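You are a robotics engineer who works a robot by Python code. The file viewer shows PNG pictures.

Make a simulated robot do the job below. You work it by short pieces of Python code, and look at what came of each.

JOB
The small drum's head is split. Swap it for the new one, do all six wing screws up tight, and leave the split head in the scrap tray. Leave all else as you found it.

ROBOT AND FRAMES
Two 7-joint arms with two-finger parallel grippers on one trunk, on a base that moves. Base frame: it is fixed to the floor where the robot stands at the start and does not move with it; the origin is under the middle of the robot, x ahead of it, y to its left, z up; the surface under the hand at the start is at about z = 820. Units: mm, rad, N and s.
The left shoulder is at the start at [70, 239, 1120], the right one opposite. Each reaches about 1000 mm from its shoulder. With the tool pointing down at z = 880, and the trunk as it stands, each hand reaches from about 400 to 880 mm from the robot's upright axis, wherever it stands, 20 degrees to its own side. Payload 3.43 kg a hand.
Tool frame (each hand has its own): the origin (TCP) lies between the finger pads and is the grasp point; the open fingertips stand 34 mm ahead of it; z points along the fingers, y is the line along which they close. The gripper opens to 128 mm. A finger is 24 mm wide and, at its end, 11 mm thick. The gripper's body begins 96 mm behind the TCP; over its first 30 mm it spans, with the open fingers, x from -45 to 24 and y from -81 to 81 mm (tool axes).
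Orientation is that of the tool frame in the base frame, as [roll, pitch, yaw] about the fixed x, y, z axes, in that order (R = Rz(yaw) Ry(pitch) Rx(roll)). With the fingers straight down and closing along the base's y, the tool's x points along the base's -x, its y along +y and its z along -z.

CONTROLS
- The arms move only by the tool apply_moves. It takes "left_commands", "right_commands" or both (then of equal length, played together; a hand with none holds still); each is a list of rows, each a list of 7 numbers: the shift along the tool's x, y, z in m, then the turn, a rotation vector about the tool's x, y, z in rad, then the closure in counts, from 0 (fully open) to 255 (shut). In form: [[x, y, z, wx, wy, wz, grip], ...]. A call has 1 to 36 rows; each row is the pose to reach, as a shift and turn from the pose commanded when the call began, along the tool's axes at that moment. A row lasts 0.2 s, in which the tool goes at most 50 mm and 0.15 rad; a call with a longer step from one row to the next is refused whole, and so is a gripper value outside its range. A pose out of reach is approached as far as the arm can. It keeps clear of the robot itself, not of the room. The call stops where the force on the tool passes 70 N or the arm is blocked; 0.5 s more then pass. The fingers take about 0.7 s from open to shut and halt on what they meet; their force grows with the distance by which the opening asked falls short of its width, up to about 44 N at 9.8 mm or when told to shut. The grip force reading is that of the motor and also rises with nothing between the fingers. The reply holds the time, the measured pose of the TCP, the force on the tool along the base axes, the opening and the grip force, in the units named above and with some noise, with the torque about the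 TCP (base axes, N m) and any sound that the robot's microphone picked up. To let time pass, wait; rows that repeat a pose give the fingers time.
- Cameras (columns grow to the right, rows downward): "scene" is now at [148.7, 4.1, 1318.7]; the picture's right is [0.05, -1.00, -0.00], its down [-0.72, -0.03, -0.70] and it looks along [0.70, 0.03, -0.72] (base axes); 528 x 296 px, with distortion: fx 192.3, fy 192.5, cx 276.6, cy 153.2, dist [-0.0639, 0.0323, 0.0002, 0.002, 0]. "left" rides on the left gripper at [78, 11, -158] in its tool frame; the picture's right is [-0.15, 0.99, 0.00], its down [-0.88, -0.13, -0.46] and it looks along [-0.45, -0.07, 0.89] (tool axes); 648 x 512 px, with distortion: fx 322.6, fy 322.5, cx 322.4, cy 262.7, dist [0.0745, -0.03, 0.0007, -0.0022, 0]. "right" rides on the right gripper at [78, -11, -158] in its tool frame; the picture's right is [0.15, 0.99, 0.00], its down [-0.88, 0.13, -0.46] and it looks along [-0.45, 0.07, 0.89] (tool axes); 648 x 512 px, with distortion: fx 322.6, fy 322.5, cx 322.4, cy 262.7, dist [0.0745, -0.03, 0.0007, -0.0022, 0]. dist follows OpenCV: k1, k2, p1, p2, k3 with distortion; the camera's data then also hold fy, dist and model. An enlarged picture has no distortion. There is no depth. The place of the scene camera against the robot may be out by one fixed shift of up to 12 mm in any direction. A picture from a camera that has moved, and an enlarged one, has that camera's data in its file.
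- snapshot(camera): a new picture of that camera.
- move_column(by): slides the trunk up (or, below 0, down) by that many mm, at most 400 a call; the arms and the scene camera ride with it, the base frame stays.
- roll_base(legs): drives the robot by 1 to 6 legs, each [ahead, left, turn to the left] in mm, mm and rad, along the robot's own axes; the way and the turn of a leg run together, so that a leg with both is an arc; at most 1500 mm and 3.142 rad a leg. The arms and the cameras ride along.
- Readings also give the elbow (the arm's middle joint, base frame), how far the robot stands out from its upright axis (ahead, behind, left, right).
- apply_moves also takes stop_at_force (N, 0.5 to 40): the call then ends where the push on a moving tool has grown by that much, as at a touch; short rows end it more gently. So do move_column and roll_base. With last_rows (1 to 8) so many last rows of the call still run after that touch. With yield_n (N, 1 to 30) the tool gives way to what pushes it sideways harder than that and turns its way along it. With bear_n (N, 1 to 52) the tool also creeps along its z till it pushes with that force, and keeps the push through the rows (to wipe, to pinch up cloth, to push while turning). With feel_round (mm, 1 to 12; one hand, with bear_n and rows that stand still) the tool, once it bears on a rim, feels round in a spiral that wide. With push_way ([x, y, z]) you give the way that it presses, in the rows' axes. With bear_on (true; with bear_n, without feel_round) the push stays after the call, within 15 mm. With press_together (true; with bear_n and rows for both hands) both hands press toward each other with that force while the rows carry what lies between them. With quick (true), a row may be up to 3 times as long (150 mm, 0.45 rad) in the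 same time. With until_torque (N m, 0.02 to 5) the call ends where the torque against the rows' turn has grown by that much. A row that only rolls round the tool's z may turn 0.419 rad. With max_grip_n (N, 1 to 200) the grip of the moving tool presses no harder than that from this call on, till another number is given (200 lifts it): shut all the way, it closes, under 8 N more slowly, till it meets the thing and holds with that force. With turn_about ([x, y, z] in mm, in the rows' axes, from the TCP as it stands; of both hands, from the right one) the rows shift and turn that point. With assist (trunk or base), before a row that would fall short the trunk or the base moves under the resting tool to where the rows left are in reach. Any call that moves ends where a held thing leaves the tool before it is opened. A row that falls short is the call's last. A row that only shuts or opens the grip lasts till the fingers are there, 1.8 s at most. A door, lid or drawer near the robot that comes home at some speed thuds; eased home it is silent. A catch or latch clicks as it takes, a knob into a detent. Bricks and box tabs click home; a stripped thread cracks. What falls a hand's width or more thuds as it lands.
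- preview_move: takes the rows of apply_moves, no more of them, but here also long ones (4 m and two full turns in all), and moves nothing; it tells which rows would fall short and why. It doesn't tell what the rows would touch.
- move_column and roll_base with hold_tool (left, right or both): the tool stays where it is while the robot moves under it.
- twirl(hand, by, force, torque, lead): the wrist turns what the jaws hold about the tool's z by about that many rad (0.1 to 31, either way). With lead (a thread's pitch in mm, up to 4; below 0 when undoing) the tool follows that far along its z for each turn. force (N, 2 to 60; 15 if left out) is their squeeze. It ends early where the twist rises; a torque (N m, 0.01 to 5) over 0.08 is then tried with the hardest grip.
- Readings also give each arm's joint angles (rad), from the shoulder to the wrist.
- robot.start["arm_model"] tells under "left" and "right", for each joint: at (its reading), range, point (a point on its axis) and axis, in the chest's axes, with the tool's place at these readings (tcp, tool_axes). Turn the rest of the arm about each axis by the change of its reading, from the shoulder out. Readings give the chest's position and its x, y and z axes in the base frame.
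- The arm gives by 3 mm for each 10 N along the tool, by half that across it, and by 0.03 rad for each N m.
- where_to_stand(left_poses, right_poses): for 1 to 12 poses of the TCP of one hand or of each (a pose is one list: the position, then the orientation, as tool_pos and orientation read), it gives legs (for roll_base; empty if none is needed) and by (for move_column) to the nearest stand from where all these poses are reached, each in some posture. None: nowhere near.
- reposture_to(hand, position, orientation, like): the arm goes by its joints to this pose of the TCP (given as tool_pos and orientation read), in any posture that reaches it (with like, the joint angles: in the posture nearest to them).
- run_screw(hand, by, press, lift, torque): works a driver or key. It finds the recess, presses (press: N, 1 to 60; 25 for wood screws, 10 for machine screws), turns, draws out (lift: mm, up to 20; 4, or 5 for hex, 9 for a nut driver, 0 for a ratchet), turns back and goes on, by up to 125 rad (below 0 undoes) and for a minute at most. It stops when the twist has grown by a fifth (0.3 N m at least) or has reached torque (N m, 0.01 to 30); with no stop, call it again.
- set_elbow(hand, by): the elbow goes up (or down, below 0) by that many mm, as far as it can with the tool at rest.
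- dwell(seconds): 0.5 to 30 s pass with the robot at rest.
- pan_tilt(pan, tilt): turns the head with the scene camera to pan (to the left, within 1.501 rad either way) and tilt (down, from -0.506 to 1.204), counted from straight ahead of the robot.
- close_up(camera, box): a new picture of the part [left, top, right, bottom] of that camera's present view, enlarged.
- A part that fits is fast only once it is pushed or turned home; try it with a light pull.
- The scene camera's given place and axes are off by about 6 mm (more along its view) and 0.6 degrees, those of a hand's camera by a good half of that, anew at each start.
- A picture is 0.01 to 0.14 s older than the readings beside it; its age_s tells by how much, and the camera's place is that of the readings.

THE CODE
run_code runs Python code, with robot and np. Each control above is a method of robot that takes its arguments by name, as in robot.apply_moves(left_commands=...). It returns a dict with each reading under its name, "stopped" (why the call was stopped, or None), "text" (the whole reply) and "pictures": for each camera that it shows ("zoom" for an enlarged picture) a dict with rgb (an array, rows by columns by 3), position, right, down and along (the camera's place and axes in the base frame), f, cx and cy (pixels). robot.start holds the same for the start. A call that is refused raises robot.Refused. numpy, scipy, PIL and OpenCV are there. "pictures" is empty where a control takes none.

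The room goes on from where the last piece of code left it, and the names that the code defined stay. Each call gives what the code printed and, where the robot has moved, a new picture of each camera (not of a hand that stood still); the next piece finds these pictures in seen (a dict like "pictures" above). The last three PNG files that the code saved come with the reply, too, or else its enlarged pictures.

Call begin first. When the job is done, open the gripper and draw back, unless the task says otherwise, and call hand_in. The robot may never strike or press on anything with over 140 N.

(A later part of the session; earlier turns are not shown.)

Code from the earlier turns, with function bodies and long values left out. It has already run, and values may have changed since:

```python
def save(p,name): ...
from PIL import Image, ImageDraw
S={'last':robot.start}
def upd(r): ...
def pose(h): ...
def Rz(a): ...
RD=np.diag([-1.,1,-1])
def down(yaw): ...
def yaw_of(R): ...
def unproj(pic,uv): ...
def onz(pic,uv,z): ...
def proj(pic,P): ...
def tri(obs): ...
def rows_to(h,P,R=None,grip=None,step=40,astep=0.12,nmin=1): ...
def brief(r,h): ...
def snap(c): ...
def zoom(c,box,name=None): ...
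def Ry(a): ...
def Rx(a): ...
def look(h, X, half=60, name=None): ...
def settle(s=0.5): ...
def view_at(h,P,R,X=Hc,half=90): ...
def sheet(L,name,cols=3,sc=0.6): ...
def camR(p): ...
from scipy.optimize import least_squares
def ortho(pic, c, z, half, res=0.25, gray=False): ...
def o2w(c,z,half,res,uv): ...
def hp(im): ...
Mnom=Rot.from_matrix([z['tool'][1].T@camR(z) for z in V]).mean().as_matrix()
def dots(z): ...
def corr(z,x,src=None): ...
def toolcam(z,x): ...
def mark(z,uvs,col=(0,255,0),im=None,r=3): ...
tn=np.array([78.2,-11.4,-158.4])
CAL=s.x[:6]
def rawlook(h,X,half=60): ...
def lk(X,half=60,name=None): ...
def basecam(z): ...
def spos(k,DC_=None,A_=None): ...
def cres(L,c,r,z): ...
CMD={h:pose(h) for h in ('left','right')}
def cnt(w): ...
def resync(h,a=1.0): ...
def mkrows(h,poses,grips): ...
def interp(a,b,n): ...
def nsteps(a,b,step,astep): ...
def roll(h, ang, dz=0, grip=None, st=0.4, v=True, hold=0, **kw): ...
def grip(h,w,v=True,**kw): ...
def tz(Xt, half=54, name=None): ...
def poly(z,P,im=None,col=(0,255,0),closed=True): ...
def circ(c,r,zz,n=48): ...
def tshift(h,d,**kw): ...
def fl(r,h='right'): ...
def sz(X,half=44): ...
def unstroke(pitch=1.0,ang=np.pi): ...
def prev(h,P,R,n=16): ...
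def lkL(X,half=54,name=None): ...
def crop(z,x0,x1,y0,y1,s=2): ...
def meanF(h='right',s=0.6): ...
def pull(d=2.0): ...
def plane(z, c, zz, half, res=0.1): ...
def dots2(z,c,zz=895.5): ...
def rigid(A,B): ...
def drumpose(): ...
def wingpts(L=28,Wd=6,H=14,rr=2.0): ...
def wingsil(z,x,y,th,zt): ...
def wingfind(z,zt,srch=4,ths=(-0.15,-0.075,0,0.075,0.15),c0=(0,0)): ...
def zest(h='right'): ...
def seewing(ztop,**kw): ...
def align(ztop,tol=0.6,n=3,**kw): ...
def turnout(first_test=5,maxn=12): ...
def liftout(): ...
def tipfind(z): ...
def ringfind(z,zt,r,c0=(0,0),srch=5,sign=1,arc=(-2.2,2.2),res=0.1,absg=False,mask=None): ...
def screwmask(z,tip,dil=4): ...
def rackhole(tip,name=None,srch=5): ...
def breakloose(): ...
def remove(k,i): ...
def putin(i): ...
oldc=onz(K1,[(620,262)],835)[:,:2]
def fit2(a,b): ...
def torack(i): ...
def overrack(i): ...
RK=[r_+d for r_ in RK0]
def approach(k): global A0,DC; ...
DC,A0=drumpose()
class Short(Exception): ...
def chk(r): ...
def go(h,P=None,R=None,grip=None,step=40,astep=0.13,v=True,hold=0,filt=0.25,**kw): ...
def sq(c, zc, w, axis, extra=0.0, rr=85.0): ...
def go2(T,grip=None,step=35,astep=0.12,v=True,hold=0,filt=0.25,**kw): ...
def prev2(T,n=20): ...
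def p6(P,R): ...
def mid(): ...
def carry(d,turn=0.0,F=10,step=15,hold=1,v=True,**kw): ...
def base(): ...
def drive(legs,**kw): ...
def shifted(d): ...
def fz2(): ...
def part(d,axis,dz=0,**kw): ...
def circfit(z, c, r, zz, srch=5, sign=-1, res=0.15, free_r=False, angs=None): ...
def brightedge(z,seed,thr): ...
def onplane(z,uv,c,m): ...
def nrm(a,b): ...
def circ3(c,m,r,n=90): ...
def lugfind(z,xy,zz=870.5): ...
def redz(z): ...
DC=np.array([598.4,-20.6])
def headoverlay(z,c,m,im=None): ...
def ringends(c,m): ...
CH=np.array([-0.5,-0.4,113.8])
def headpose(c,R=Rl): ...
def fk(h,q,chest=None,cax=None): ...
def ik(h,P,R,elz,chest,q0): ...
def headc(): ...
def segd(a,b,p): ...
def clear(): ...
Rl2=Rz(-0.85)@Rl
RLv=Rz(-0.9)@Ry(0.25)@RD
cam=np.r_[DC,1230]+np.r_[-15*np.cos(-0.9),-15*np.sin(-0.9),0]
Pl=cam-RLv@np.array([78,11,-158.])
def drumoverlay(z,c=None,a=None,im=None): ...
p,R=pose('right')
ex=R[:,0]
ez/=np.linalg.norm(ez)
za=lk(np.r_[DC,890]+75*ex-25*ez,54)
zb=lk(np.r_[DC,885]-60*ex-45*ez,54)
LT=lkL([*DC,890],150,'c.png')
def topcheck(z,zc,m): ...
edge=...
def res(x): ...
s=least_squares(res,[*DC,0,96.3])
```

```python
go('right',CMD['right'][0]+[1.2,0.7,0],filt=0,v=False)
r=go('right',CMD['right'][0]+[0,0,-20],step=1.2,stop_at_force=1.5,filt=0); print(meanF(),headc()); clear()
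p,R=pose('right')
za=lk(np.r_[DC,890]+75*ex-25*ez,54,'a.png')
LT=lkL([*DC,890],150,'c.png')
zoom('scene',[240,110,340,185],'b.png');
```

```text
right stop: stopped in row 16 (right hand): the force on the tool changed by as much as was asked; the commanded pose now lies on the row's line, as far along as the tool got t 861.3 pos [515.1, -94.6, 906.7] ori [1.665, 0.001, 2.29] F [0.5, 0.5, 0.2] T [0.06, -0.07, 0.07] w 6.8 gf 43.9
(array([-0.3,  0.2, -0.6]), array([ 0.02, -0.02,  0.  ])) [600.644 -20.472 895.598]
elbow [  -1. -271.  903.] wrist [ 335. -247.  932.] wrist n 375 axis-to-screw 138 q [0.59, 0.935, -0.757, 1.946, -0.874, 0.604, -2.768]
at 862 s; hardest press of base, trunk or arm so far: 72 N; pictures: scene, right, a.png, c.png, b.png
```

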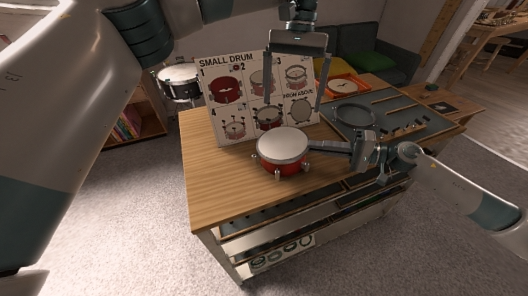

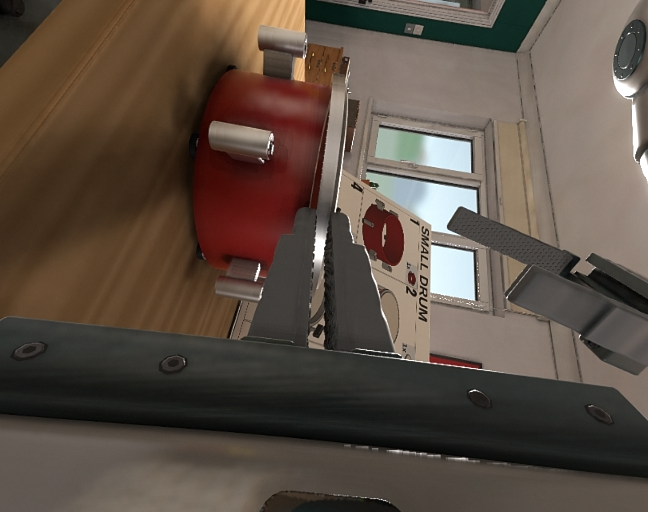

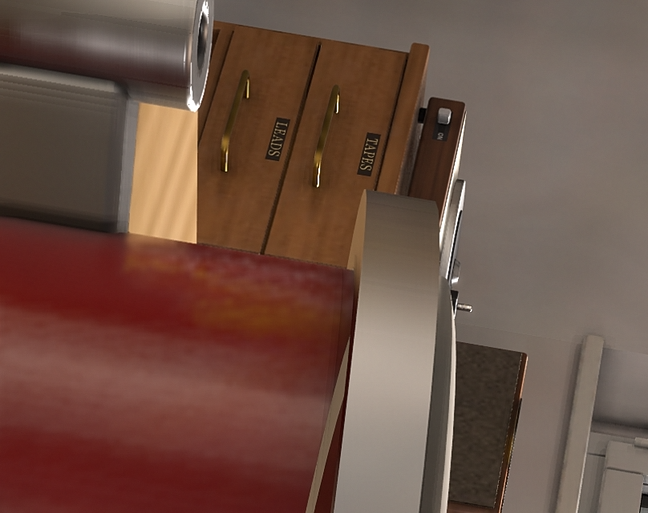

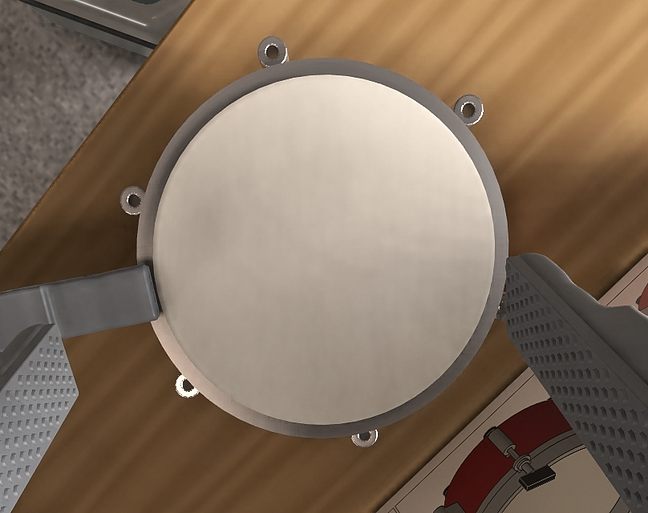

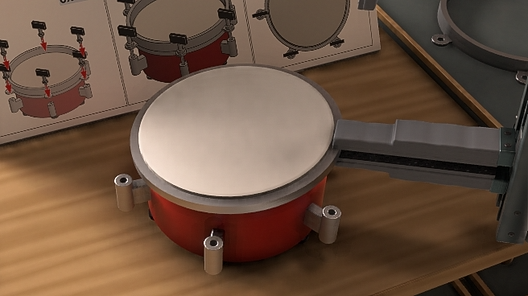

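```python
def lugsfit(z,ks='BCDF',c=None,a=None,zz=872):
    P={k:ringfind(z,zz,3.1,c0=spos(k,c,a),srch=4,arc=(-3.1,3.1)) for k in ks}
    P={k:v for k,v in P.items() if v[1]>0.25}
    def res(x): return np.concatenate([x[:2]+x[3]*np.array([np.cos(x[2]+np.radians(60)*'EDCBAF'.index(k)),np.sin(x[2]+np.radians(60)*'EDCBAF'.index(k))])-v[0] for k,v in P.items()])
    s=least_squares(res,[*DC,A0,96.3]); return s.x,''.join(P),np.abs(s.fun).max()
print(lugsfit(LT,'ABCDF')); print(topcheck(LT,headc()[2],R[:,1]))
```

```text
(array([597.005, -22.222,   0.259,  96.328]), 'ABCDF', np.float64(0.12356290738249243))
(array([598.434, -21.761]), np.float64(77.6979206591463), np.float64(0.48717948717948717))
at 862 s; hardest press of base, trunk or arm so far: 72 N; pictures: none, as the robot has not moved
```

```python
go('right',CMD['right'][0]+[-1.6,-0.7,-0.3],filt=0); settle()
LT=lkL([*DC,890],150); print(lugsfit(LT,'ABCDF'),topcheck(LT,headc()[2],R[:,1]))
ims=[]
for w in (12,18,24,30,36,44):
    r=grip('right',w,v=False); print(fl(r))
    if w in (12,24,36,44): ims.append(zoom('scene',[250,115,338,175]))
sheet(ims,'a.png',cols=2,sc=1)
LT=lkL([*DC,890],150,'c.png')
```

```text
right stop: None t 862.4 pos [513.8, -95.7, 906.9] ori [1.665, 0.001, 2.29] F [-0.6, -0.4, -0.1] T [0.03, -0.06, 0.01] w 6.8 gf 44.2
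(array([596.847, -22.174,   0.258,  96.321]), 'ABCDF', np.float64(0.08616455047871341)) (array([597.373, -22.952]), np.float64(77.70118963841172), np.float64(0.6408450704225352))
F[0.8, 0.2, 0.0] T[-0.02, -0.01, 0.0] z906.6 w12.1
F[0.1, -0.4, -1.0] T[0.0, 0.02, -0.01] z906.4 w18.2
F[0.0, 0.1, -0.1] T[0.0, -0.02, 0.01] z905.2 w24.2
F[0.2, 0.2, -0.3] T[0.0, -0.03, -0.01] z906.0 w30.4
F[-1.1, 0.1, -0.1] T[0.03, 0.02, 0.01] z906.0 w36.1
F[-0.2, -0.3, 0.3] T[-0.01, 0.01, 0.03] z905.8 w44.1
at 867 s; hardest press of base, trunk or arm so far: 72 N; pictures: scene, right, a.png, c.png
```

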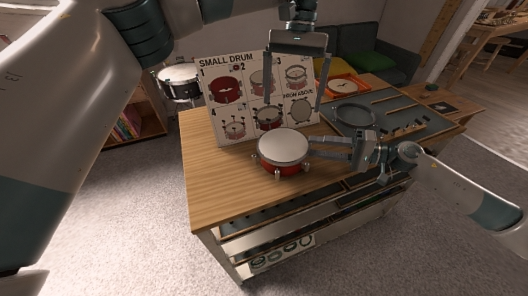

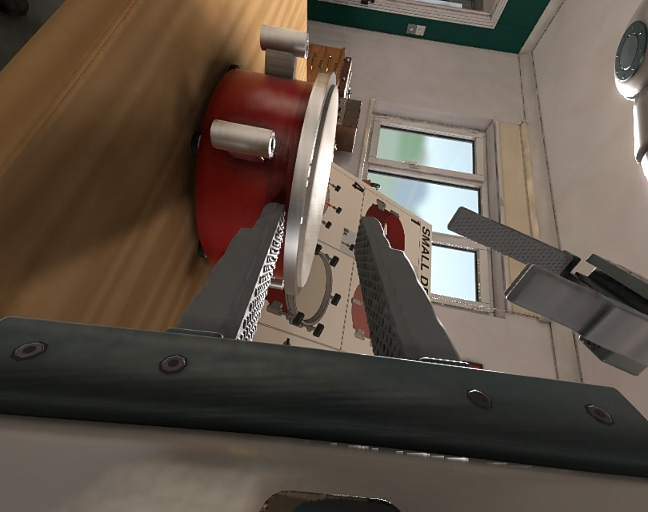

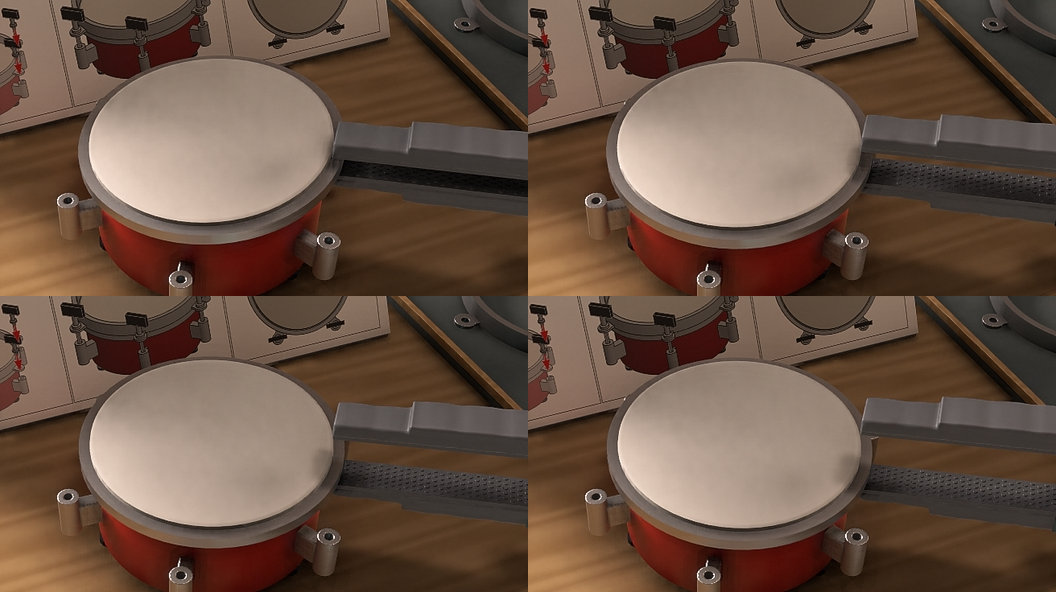

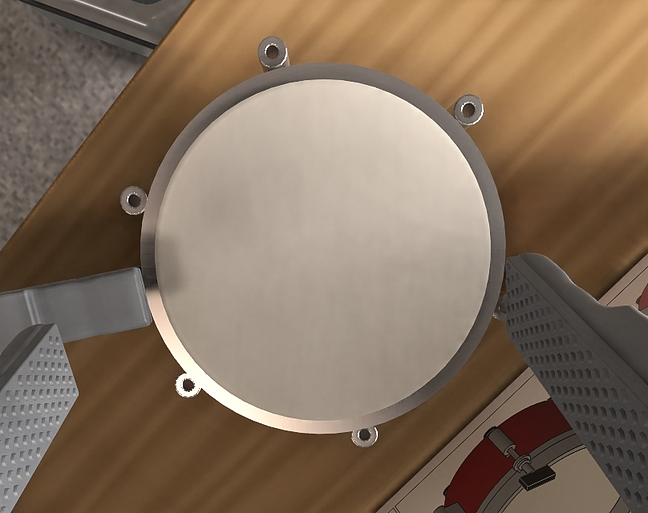

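```python
tshift('right',[0,2,-20],step=4,v=False); grip('right',100,v=False); settle(); clear()
z=lk([*DC,888],125); ZH=z
Image.fromarray(headoverlay(z,np.r_[DC,888.5],np.array([0,0,1.]))).save('a.png'); save(z,'b.png')
print(lugsfit(LT,'ABCDF'),topcheck(LT,888.5,np.array([0,0,1.])))
```

```text
elbow [ -18. -272.  910.] wrist [ 319. -261.  937.] wrist n 362 axis-to-screw 140 q [0.557, 0.972, -0.709, 1.951, -0.834, 0.641, -2.794]
(array([596.938, -22.104,   0.259,  96.198]), 'ABCDF', np.float64(0.1593295501038483)) (array([597.437, -22.823]), np.float64(77.45036780638125), np.float64(0.5))
at 870 s; hardest press of base, trunk or arm so far: 72 N; pictures: scene, right, a.png, b.png
```

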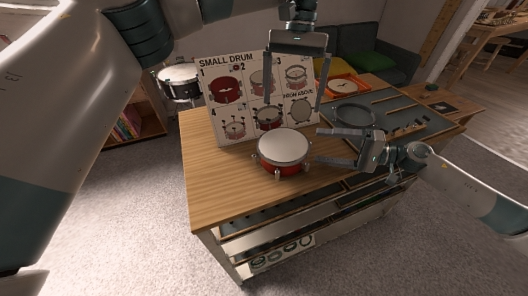

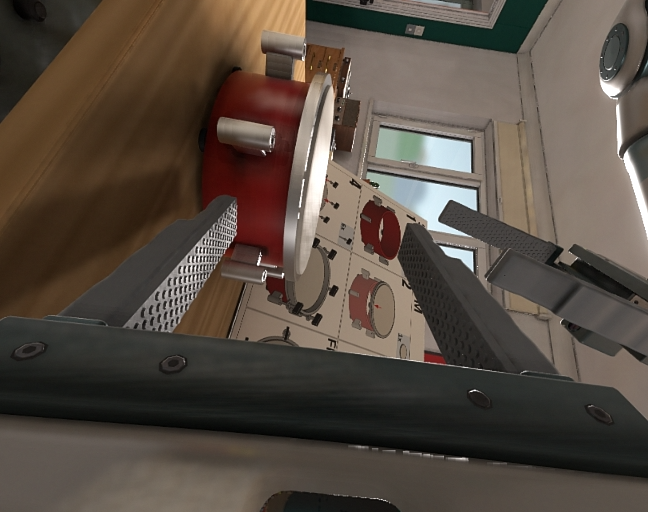

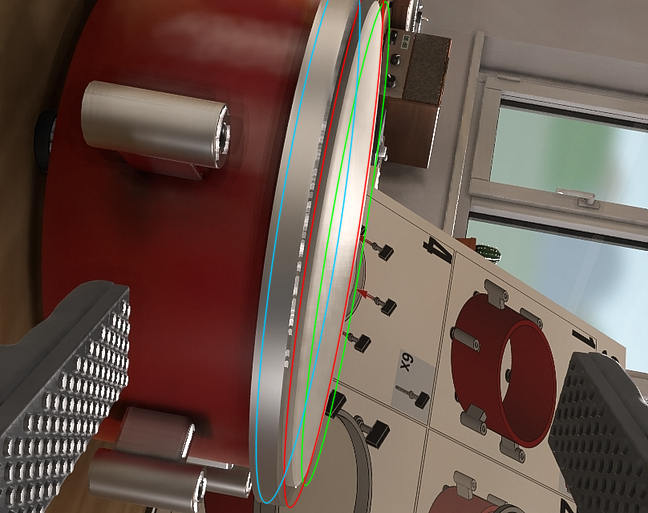

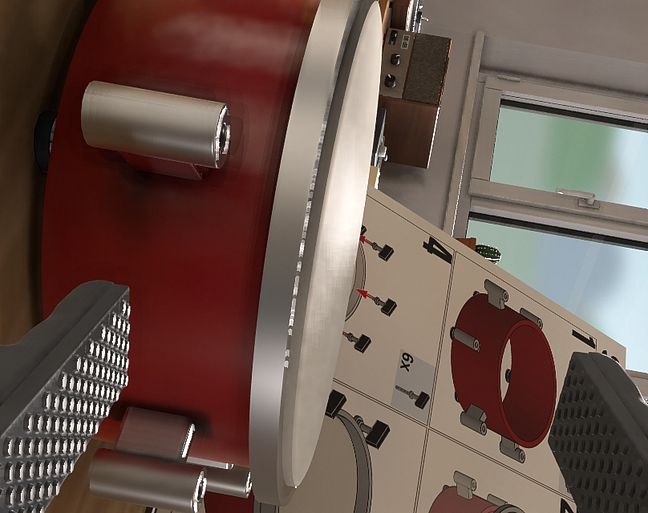

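```python
b=base(); Rb=Rz(b[2])
def rel(p): return np.r_[base()[:2],0]+Rz(base()[2])@np.array(p,float)
go('left',[620,150,1100],down(-0.7),v=False)
go('left',rel([470,300,1100]),down(b[2]+0.2),v=False)
tshift('right',[0,0,-15],v=False); go('right',CMD['right'][0]+[0,0,110],step=15,v=False); clear()
go('right',rel([500,-230,1050]),down(b[2]-0.3),step=20,astep=0.08); clear()
```

```text
elbow [ -19. -296.  960.] wrist [ 307. -271. 1047.] wrist n 351 axis-to-screw 197 q [0.721, 1.054, -0.651, 2.044, -0.869, 0.667, -2.512]
right stop: None t 880.3 pos [404.7, -132.2, 1049.8] ori [-3.136, 0.0, 2.251] F [0.9, -0.9, -0.1] T [0.02, 0.03, -0.03] w 100.2 gf 0.0
elbow [ 133. -312. 1194.] wrist [ 401. -129. 1289.] wrist n 418 axis-to-screw 320 q [1.785, 0.822, -1.354, 2.054, -1.262, 1.831, -1.552]
at 880 s; hardest press of base, trunk or arm so far: 72 N; pictures: scene, right, left
```

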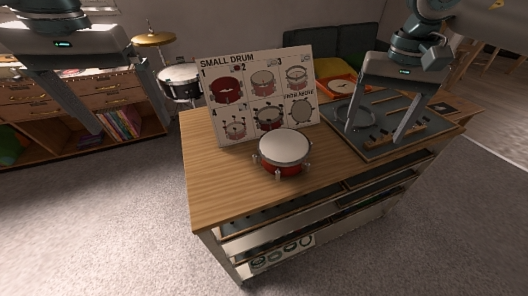

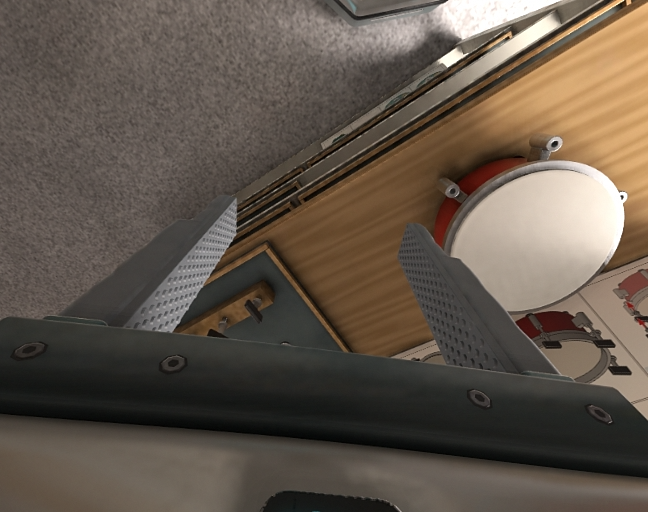

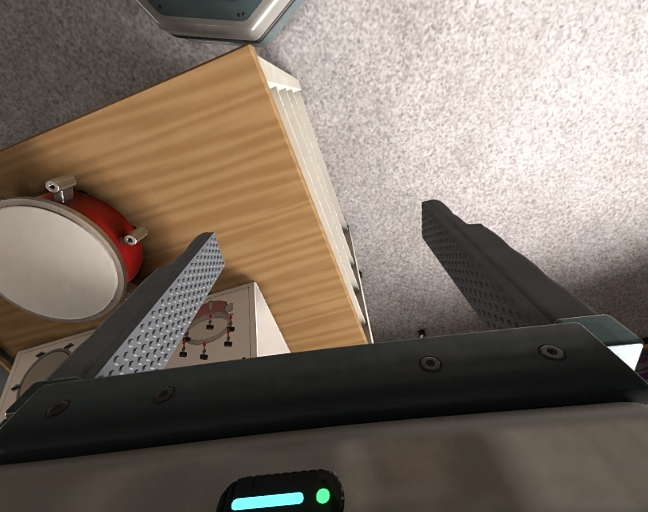

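```python
r=drive([[-5,-177,0.297],[-5,-177,0.297]])
go('right',[500,-440,1010],down(-0.1),grip=0,v=False);settle()
M3=lk([450,-450,852],260)
im=mark(M3,proj(M3,np.c_[np.array(RK),np.full(6,852)])); im=mark(M3,proj(M3,[[*oldc[0],835]]),im=im); Image.fromarray(im).save('a.png')
go('right',[625,-420,980],down(-0.8),v=False);settle()
M4=lk([625,-418,835],170,'b.png')
```

```text
left stop: None t 883.0 pos [474.5, 307.3, 1097.2] ori [-3.141, 0.0, -2.941] F [0.1, 0.8, 0.2] T [-0.03, -0.02, 0.01] w 127.4 gf 0.0
right stop: None t 883.0 pos [505.0, -222.2, 1050.3] ori [-3.136, 0.0, 2.842] F [-0.2, 0.6, 0.1] T [-0.07, 0.0, 0.0] w 100.2 gf 0.1
base [ 8.    10.2   -0.001] n,t 5.987235363055832 11.49752202465269
at 888 s; hardest press of base, trunk or arm so far: 72 N; pictures: scene, right, left, a.png, b.png
```

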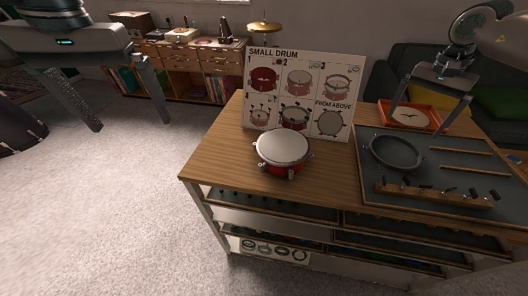

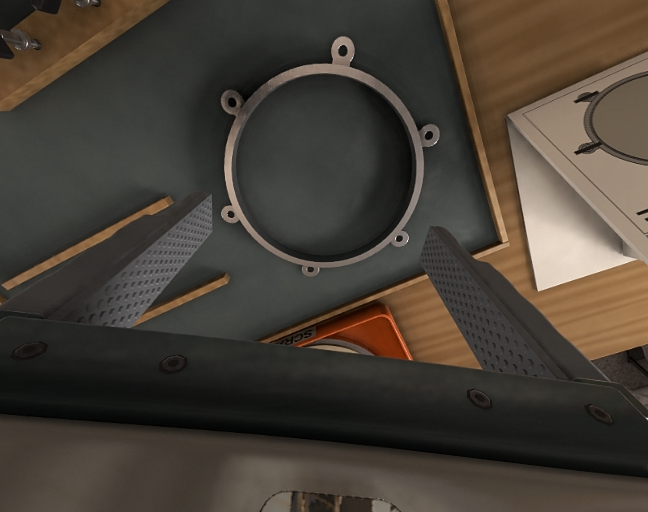

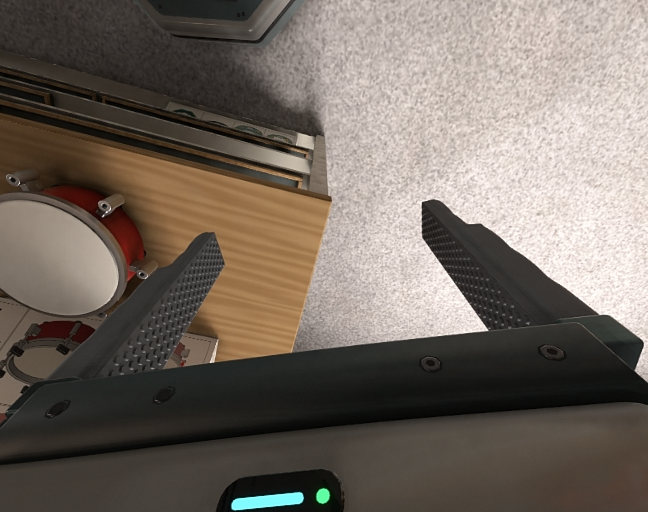

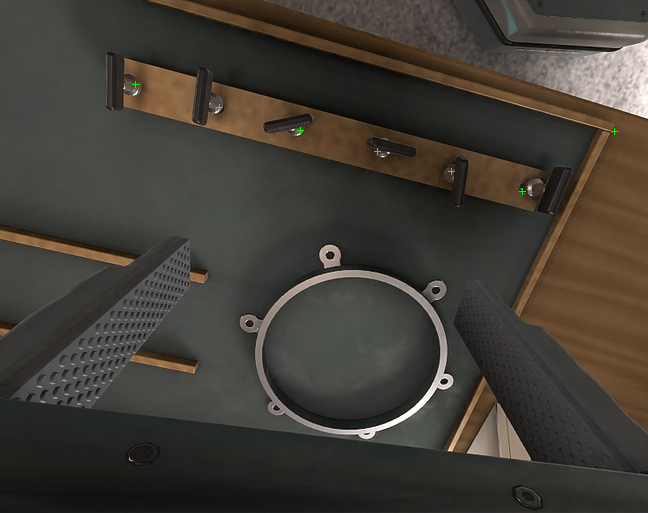

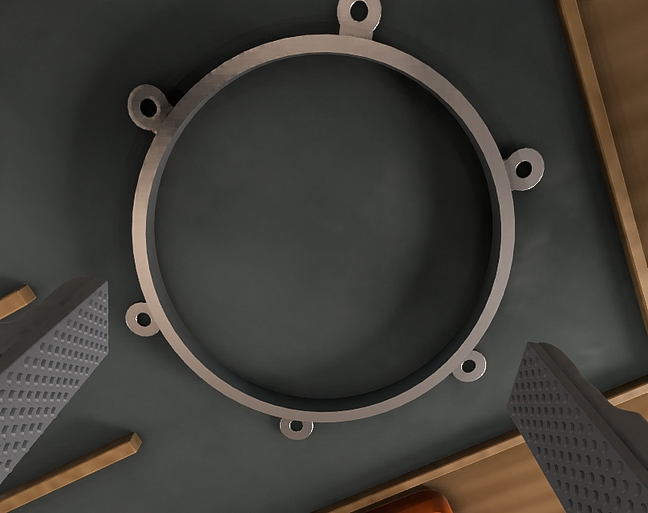

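```python
def earsfit(z,c,a,zz,ks='ABCDEF',r=3.4,srch=4):
    P={k:ringfind(z,zz,r,c0=spos(k,np.array(c),a),srch=srch,arc=(-3.1,3.1)) for k in ks}
    P={k:v for k,v in P.items() if v[1]>0.22}
    def res(x): return np.concatenate([x[:2]+x[3]*np.array([np.cos(x[2]+np.radians(60)*'EDCBAF'.index(k)),np.sin(x[2]+np.radians(60)*'EDCBAF'.index(k))])-v[0] for k,v in P.items()])
    s=least_squares(res,[*c,a,96.3]); return s.x,''.join(P),np.abs(s.fun).max()
print(onz(M4,[(149,106),(524,169),(297,426)],829))
hf=earsfit(M4,[625,-417],A0,829.5); print(hf, circfit(M4,hf[0][:2],85.3,840,3,free_r=True))
HC=hf[0][:2]; HA=hf[0][2]
YH=HA-np.pi/3; ah=YH-np.pi/2; PH=HC+81.6*np.array([np.cos(ah),np.sin(ah)])
go('right',[*PH,900],down(YH),grip=cnt(28),v=False)
r=go('right',[*PH,864],step=4,stop_at_force=3);settle()
zt=zest()
z=tz([0,0,30],70); im=poly(z,circ((0,81.6),85.3,zt-840,180)); im=poly(z,circ((0,81.6),78.2,zt-840,180),im); Image.fromarray(im).save('a.png')
```

```text
[[ 530.911 -440.626  829.   ]
 [ 650.345 -325.814  829.   ]
 [ 691.064 -486.746  829.   ]]
(array([ 623.867, -418.033,    0.245,   95.559]), 'ABCDEF', np.float64(0.11084391797237458)) (array([ 624.223, -418.403,   86.352]), 172, 178)
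right stop: None t 891.6 pos [565.6, -474.8, 864.8] ori [-3.14, 0.002, 2.344] F [0.3, -0.7, 0.2] T [-0.01, -0.01, 0.01] w 28.3 gf 0.1
at 892 s; hardest press of base, trunk or arm so far: 72 N; pictures: scene, right, a.png
```

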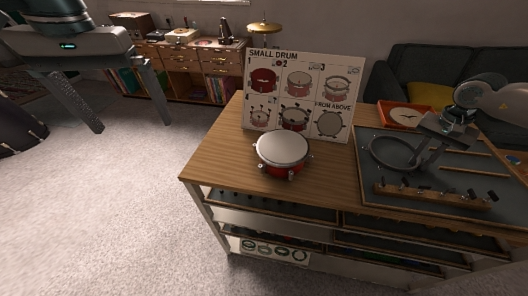

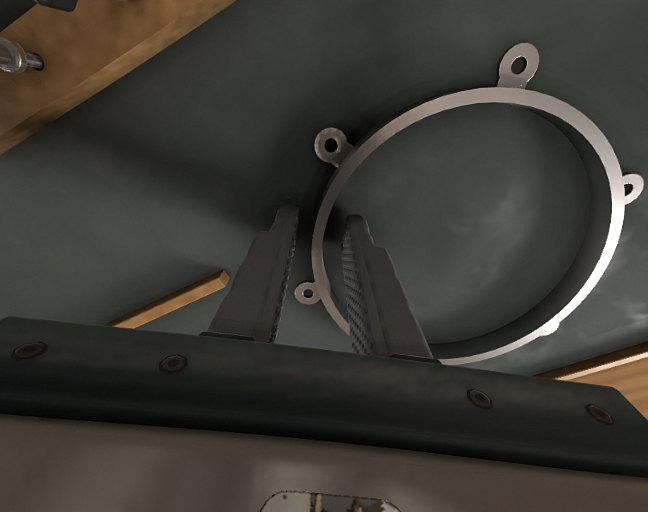

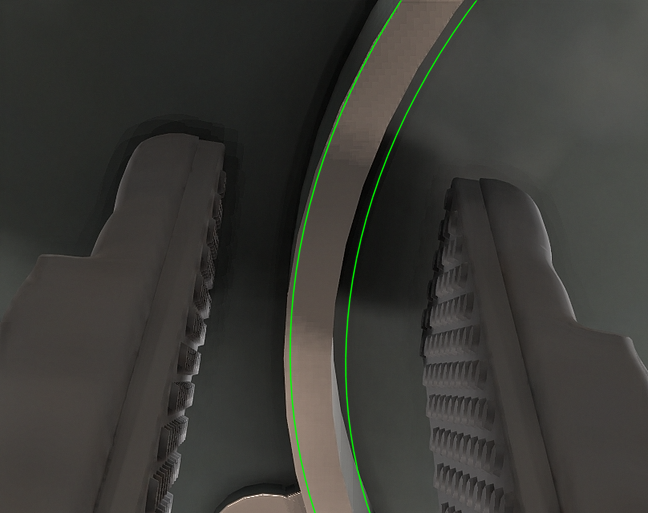

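```python
tshift('right',[0,-1,-2.3],v=False)
r=grip('right',0); settle(); zg=zest(); print(zg)
r=tshift('right',[0,0,-30],step=5); go('right',[*CMD['right'][0][:2],995],step=12,v=False); settle()
EZ=zg-829.5
def earsT(zz):
    out={}
    for i,a in enumerate((-np.pi/3,0,np.pi/3,-2*np.pi/3)):
        c=np.array([0,82.])+96*np.array([np.cos(a),np.sin(a)])
        z=tz([*c,zz],54); out[i]=(a,z,*ringfind(z,zz,3.4,c0=c,srch=4,arc=(-3.1,3.1)))
    return out
ET=earsT(EZ)
sheet([poly(v[1],circ(v[2],3.4,EZ)) for v in ET.values()],'a.png',cols=2,sc=0.7)
print([(v[2],round(v[3],2)) for v in ET.values()])
```

```text
right stop: None t 893.1 pos [565.3, -474.7, 867.7] ori [-3.141, 0.002, 2.344] F [0.7, 1.0, 0.1] T [0.07, 0.02, -0.02] w 4.0 gf 44.6
867.1003471036101
right stop: None t 895.2 pos [565.2, -475.2, 898.2] ori [-3.136, 0.001, 2.343] F [0.3, 0.0, -2.1] T [-0.04, 0.08, 0.04] w 4.0 gf 43.9
[(array([47.   , -0.638]), np.float64(0.2)), (array([94.7, 81.7]), np.float64(0.47)), (array([ 47.   , 163.838]), np.float64(0.22)), (array([-52.   ,   1.462]), np.float64(0.08))]
at 898 s; hardest press of base, trunk or arm so far: 72 N; pictures: scene, right, a.png
```

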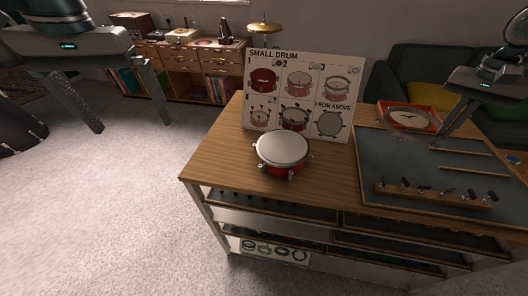

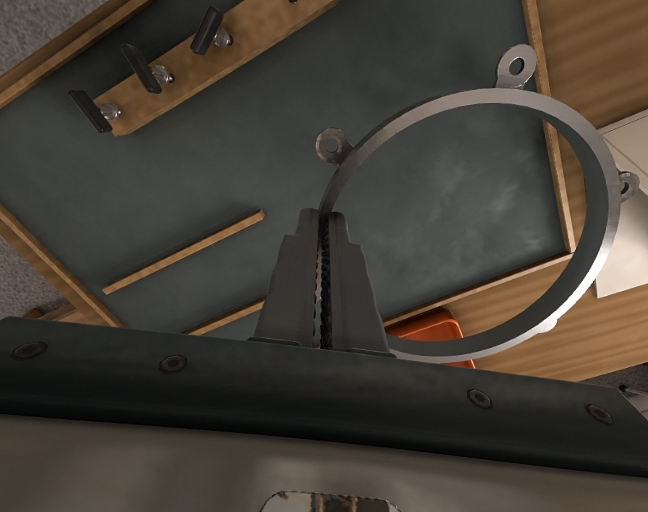

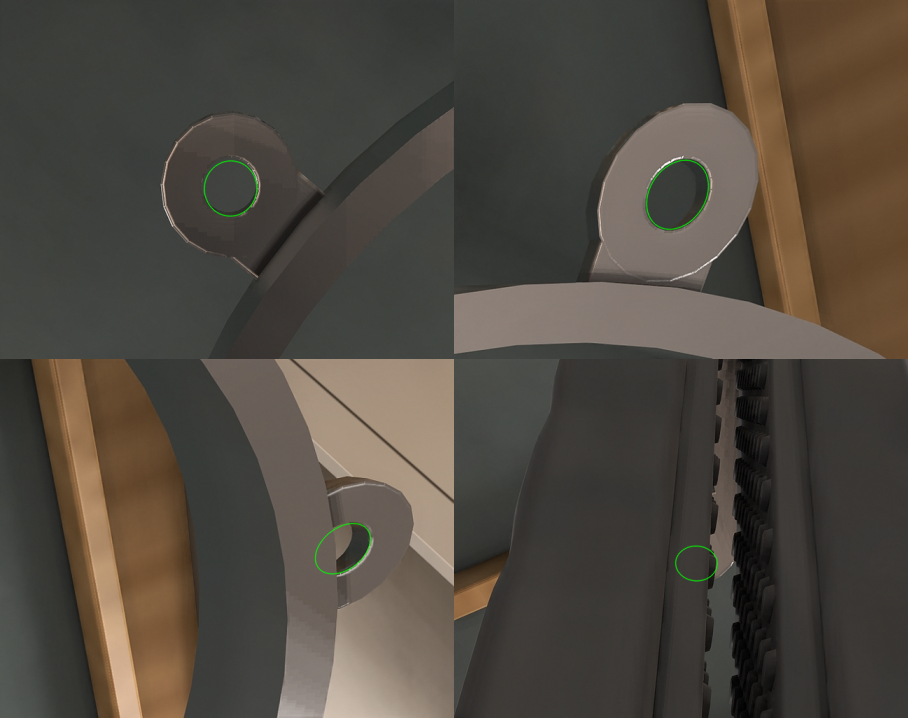

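```python
A0=0.254; HT=np.array([-0.5,82,0])
def hooppose(c,z,a): 
    R=down(a-np.pi/3); return np.r_[c,z]-R@HT,R
go('right',*hooppose([595,-400],995,A0),step=20,v=False)
go('right',*hooppose(DC,995,A0),step=20,v=False)
go('right',*hooppose(DC,960,A0),step=8,v=True);settle()
def lugsT():
    zz=zest()-872; out=[]
    for i,a in enumerate((-np.pi/3,0,np.pi/3)):
        c=np.array([-0.5,82.])+96.2*np.array([np.cos(a),np.sin(a)])
        z=tz([*c,zz],54); q,s=ringfind(z,zz,3.1,c0=c,srch=4,arc=(-3.1,3.1)); out.append(poly(z,circ(c,3.1,zz),poly(z,circ(q,3.1,zz),None,(255,0,0)))); print(q-c,round(s,2))
    return out
sheet(lugsT(),'a.png',cols=3,sc=0.6)
```

```text
right stop: None t 905.5 pos [540.5, -77.5, 960.3] ori [3.141, 0.003, 2.344] F [0.2, 0.6, -1.7] T [-0.1, 0.08, -0.01] w 4.0 gf 44.5
[ 1.7 -3.4] 0.08
[ 0.6 -1.7] 0.43
[ 1.4 -2.7] 0.28
at 906 s; hardest press of base, trunk or arm so far: 72 N; pictures: scene, right, a.png
```

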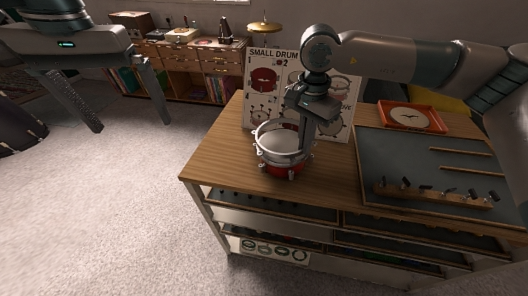

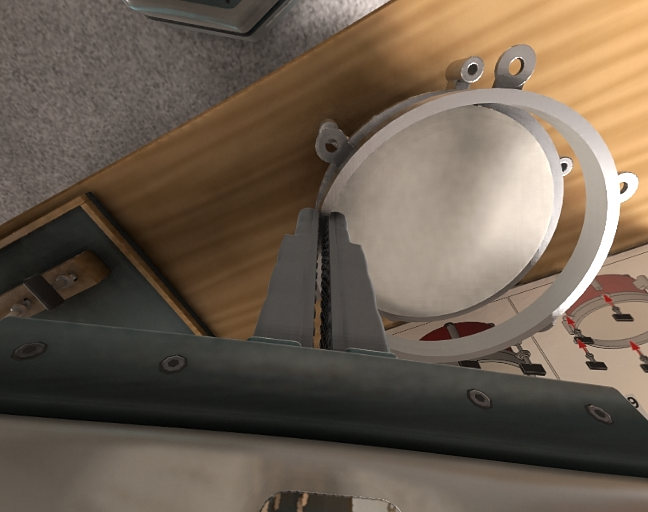

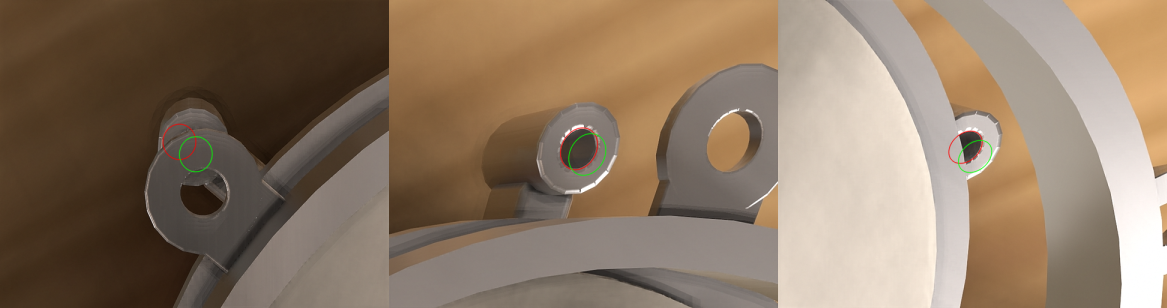

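```python
tshift('right',[0.8,-1.4,18],step=4,stop_at_force=2);settle()
sheet(lugsT(),'a.png',cols=3,sc=0.6)
u=1.1; RLv=down(u)@Ry(0.55); cam=np.r_[DC+80*np.array([np.cos(u),np.sin(u)]),1220]
Pl=cam-RLv@np.array([78,11,-158.]); print(Pl,prev('left',Pl,RLv))
go('left',Pl+[20,110,30],RLv,v=False); go('left',Pl,RLv,step=15); settle()
LT=lkL([*DC,890],150,'c.png')
```

```text
right stop: None t 907.8 pos [538.0, -78.9, 943.1] ori [3.141, 0.003, 2.344] F [0.3, -0.8, -1.3] T [-0.11, 0.09, -0.02] w 4.0 gf 44.3
[-3.4  1.2] 0.16
[-0.9  1.2] 0.34
[-1.3  4. ] 0.08
[ 637.194   31.37  1044.532] every row is in reach
left stop: None t 913.6 pos [637.3, 30.4, 1045.1] ori [-3.141, -0.554, -2.038] F [-0.7, 0.0, 0.2] T [-0.04, 0.01, 0.0] w 127.4 gf 0.1
at 914 s; hardest press of base, trunk or arm so far: 72 N; pictures: scene, right, left, a.png, c.png
```

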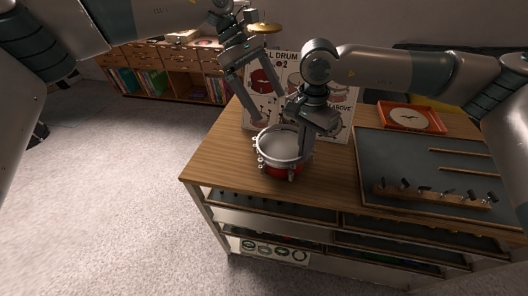

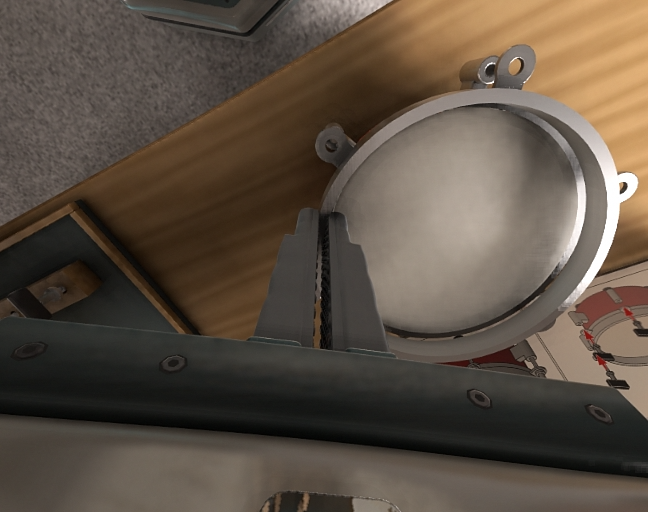

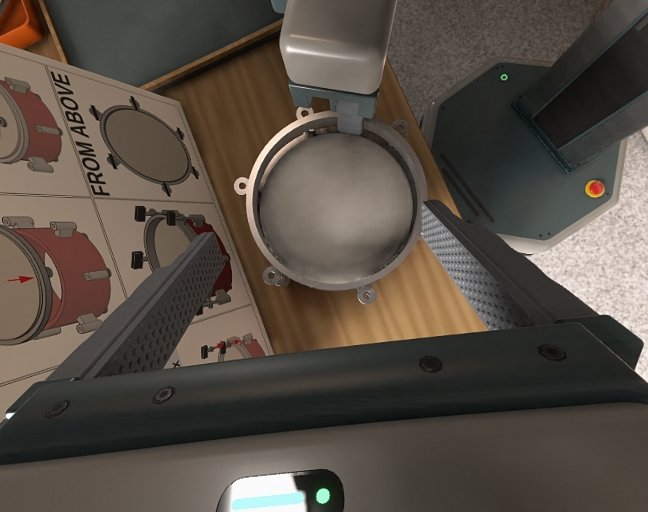

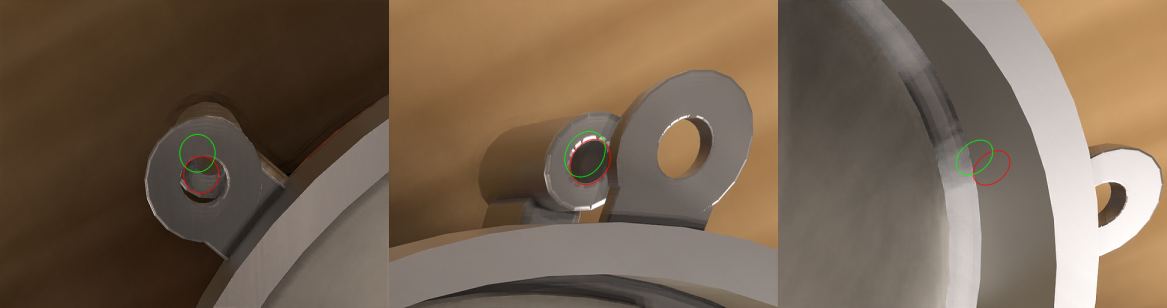

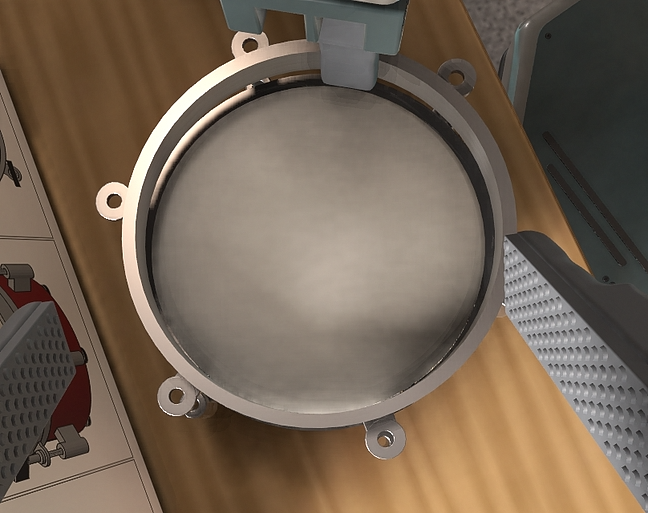

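```python
tshift('right',[-0.6,0.8,3],v=False);settle(); lugsT()
r=tshift('right',[0,0,14],step=1.2,stop_at_force=2.5); print(meanF())
sheet(lugsT(),'a.png',cols=3,sc=0.6)
LT=lkL([*DC,890],150,'c.png')
zoom('scene',[240,115,328,185],'b.png');
```

```text
[-4.   2.9] 0.12
[-0.1  0.1] 0.32
[4.  3.5] 0.09
right stop: stopped in row 11 (right hand): the force on the tool changed by as much as was asked; the commanded pose now lies on the row's line, as far along as the tool got t 918.2 pos [540.1, -78.4, 930.8] ori [3.136, -0.001, 2.343] F [-0.2, 0.3, -1.1] T [0.08, 0.02, -0.02] w 4.0 gf 44.5
(array([-0.6, -0.7,  0.5]), array([-0.09, -0.17, -0.03]))
[-3.2  2.3] 0.17
[-0.9 -0.6] 0.27
[-1.6  3.5] 0.1
at 919 s; hardest press of base, trunk or arm so far: 72 N; pictures: scene, right, a.png, c.png, b.png
```

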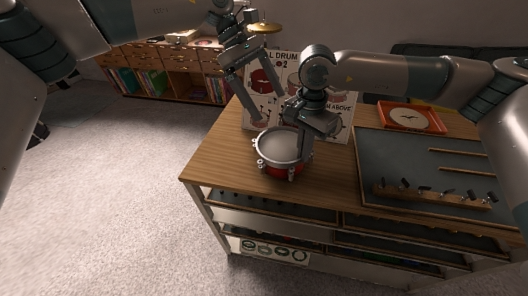

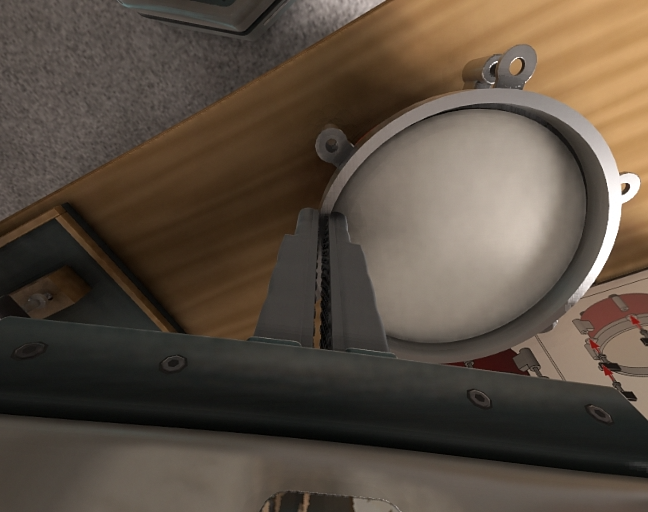

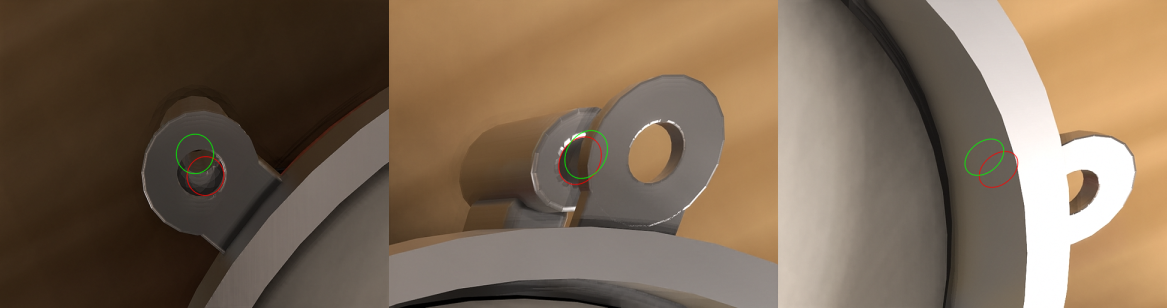

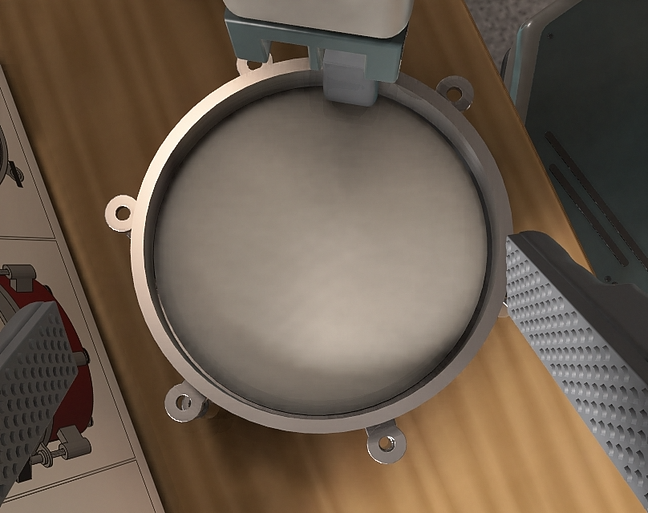

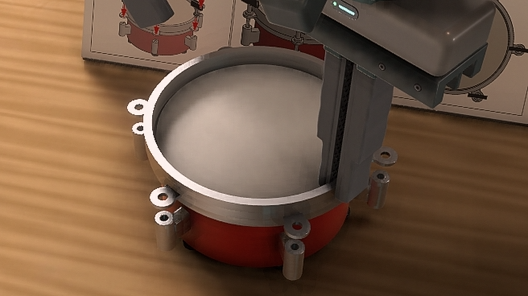

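```python
grip('right',24,v=False); tshift('right',[0,0,-40],step=8,v=False)
go('left',CMD['left'][0]+[0,120,40],v=False); go('left',[480,300,1100],down(0.2),v=False)
def through(k,yaw):
    R=down(yaw)@Ry(0.30)
    tc=tn+Mnom@CAL[:3]
    go('right',np.r_[spos(k),1150]-R@tc,R,grip=0,v=False); settle()
    z=lk([*spos(k),885],54)
    e,se=ringfind(z,894,3.5,c0=spos(k),srch=3,arc=(-3.1,3.1),absg=True)
    return z,e,se
TH_={}
for k,yw in (('B',-0.3),('D',-0.9),('F',-0.3)):
    TH_[k]=through(k,yw); print(k,TH_[k][1]-spos(k),TH_[k][2],TH_[k][0]['position'][:2]-spos(k))
def pv(z,c,zz,half=12): return plane(z,c,zz,half,0.06)[0][:,::-1].copy()
sheet([pv(v[0],v[1],894) for v in TH_.values()],'a.png',cols=3,sc=1)
```

```text
B [-0.1  0. ] 0.47906099479247477 [-0.094  0.027]
D [-1.6 -0.1] 0.42201109142254917 [-4.186  2.121]
F [-1.5  0.9] 0.48319491009992177 [-0.281  1.46 ]
at 933 s; hardest press of base, trunk or arm so far: 72 N; pictures: scene, right, left, a.png
```

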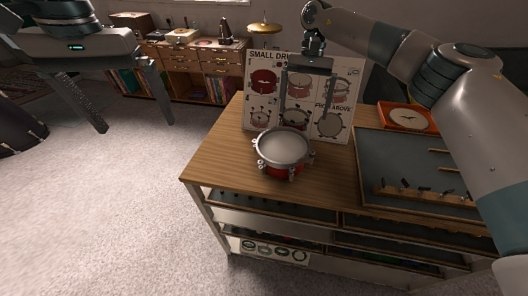

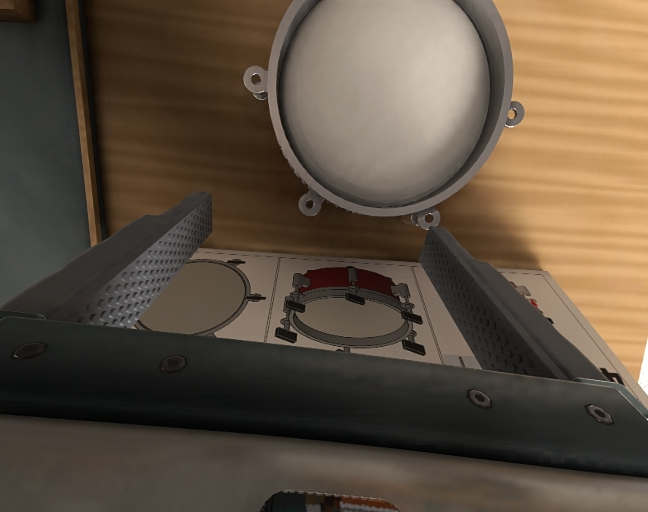

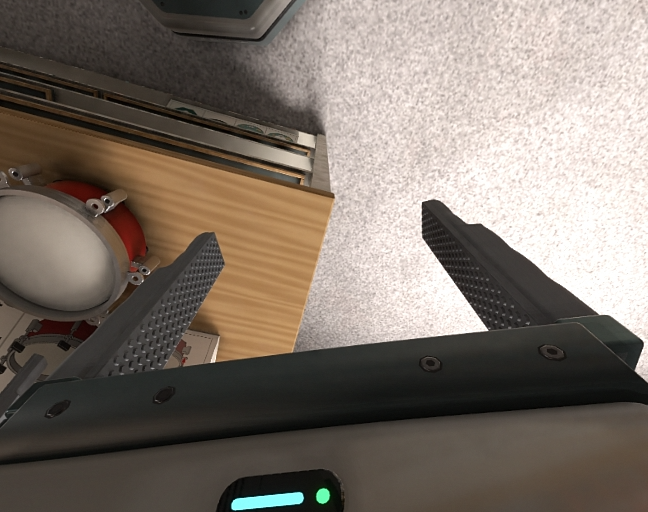

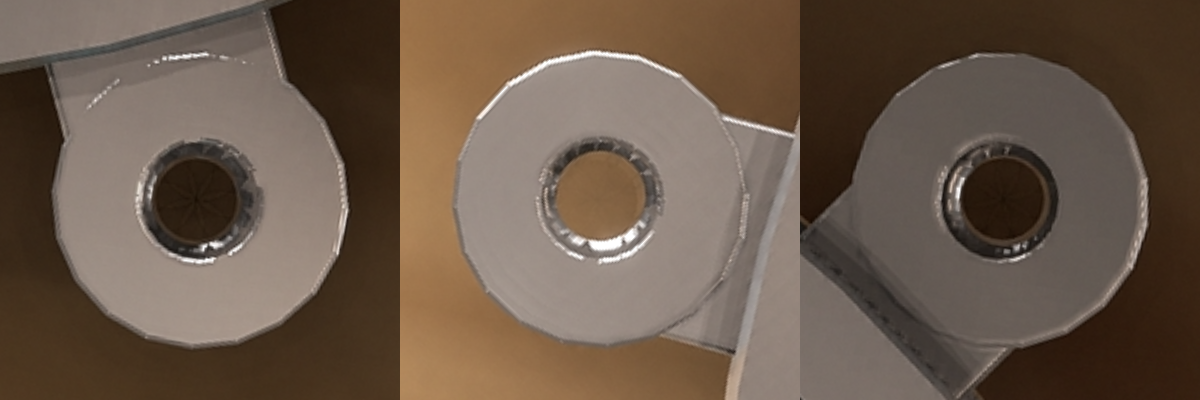

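```python
DC=DC+np.array([-1.0,0.3]); RS=96.2
WTOP=891.5
def overwing(i):
    p=CMD['right'][0]
    if p[2]<1005: go('right',[p[0],p[1],1010],v=False)
    go('right',[*RK[i],1010],down(-0.4),grip=cnt(44),v=False)
    go('right',[*RK[i],940],step=20,v=False); settle()
    w,s,im=seewing(WTOP,srch=6,ths=np.arange(-1.57,1.57,0.07)); print('coarse',w,round(s,2)); Image.fromarray(im).save('a.png')
    if s<0.15: return False
    p,R=CMD['right']; ps=p+R@[w[0],w[1],0]; yw=yaw_of(R)-w[2]
    if yw>0.0: yw-=np.pi
    go('right',ps,down(yw),grip=cnt(30),v=False)
    r=go('right',[*ps[:2],WTOP+19],step=8,stop_at_force=3,v=False)
    if r['stopped']: brief(r,'right'); return False
    w,im=align(WTOP); Image.fromarray(im).save('b.png'); S['w']=w
    return np.hypot(*w[:2])<1.3 and abs(w[2])<0.08
print(overwing(0))
```

```text
coarse [-3.596 -3.048  1.345] 0.16
right stop: stopped in row 4 (right hand): the force on the tool changed by as much as was asked; the commanded pose now lies on the row's line, as far along as the tool got t 942.3 pos [473.6, -311.9, 924.0] ori [3.141, 0.003, 1.398] F [0.0, 0.0, 1.1] T [-0.01, 0.02, 0.02] w 30.0 gf 0.0
False
at 942 s; hardest press of base, trunk or arm so far: 72 N; pictures: scene, right, a.png
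```

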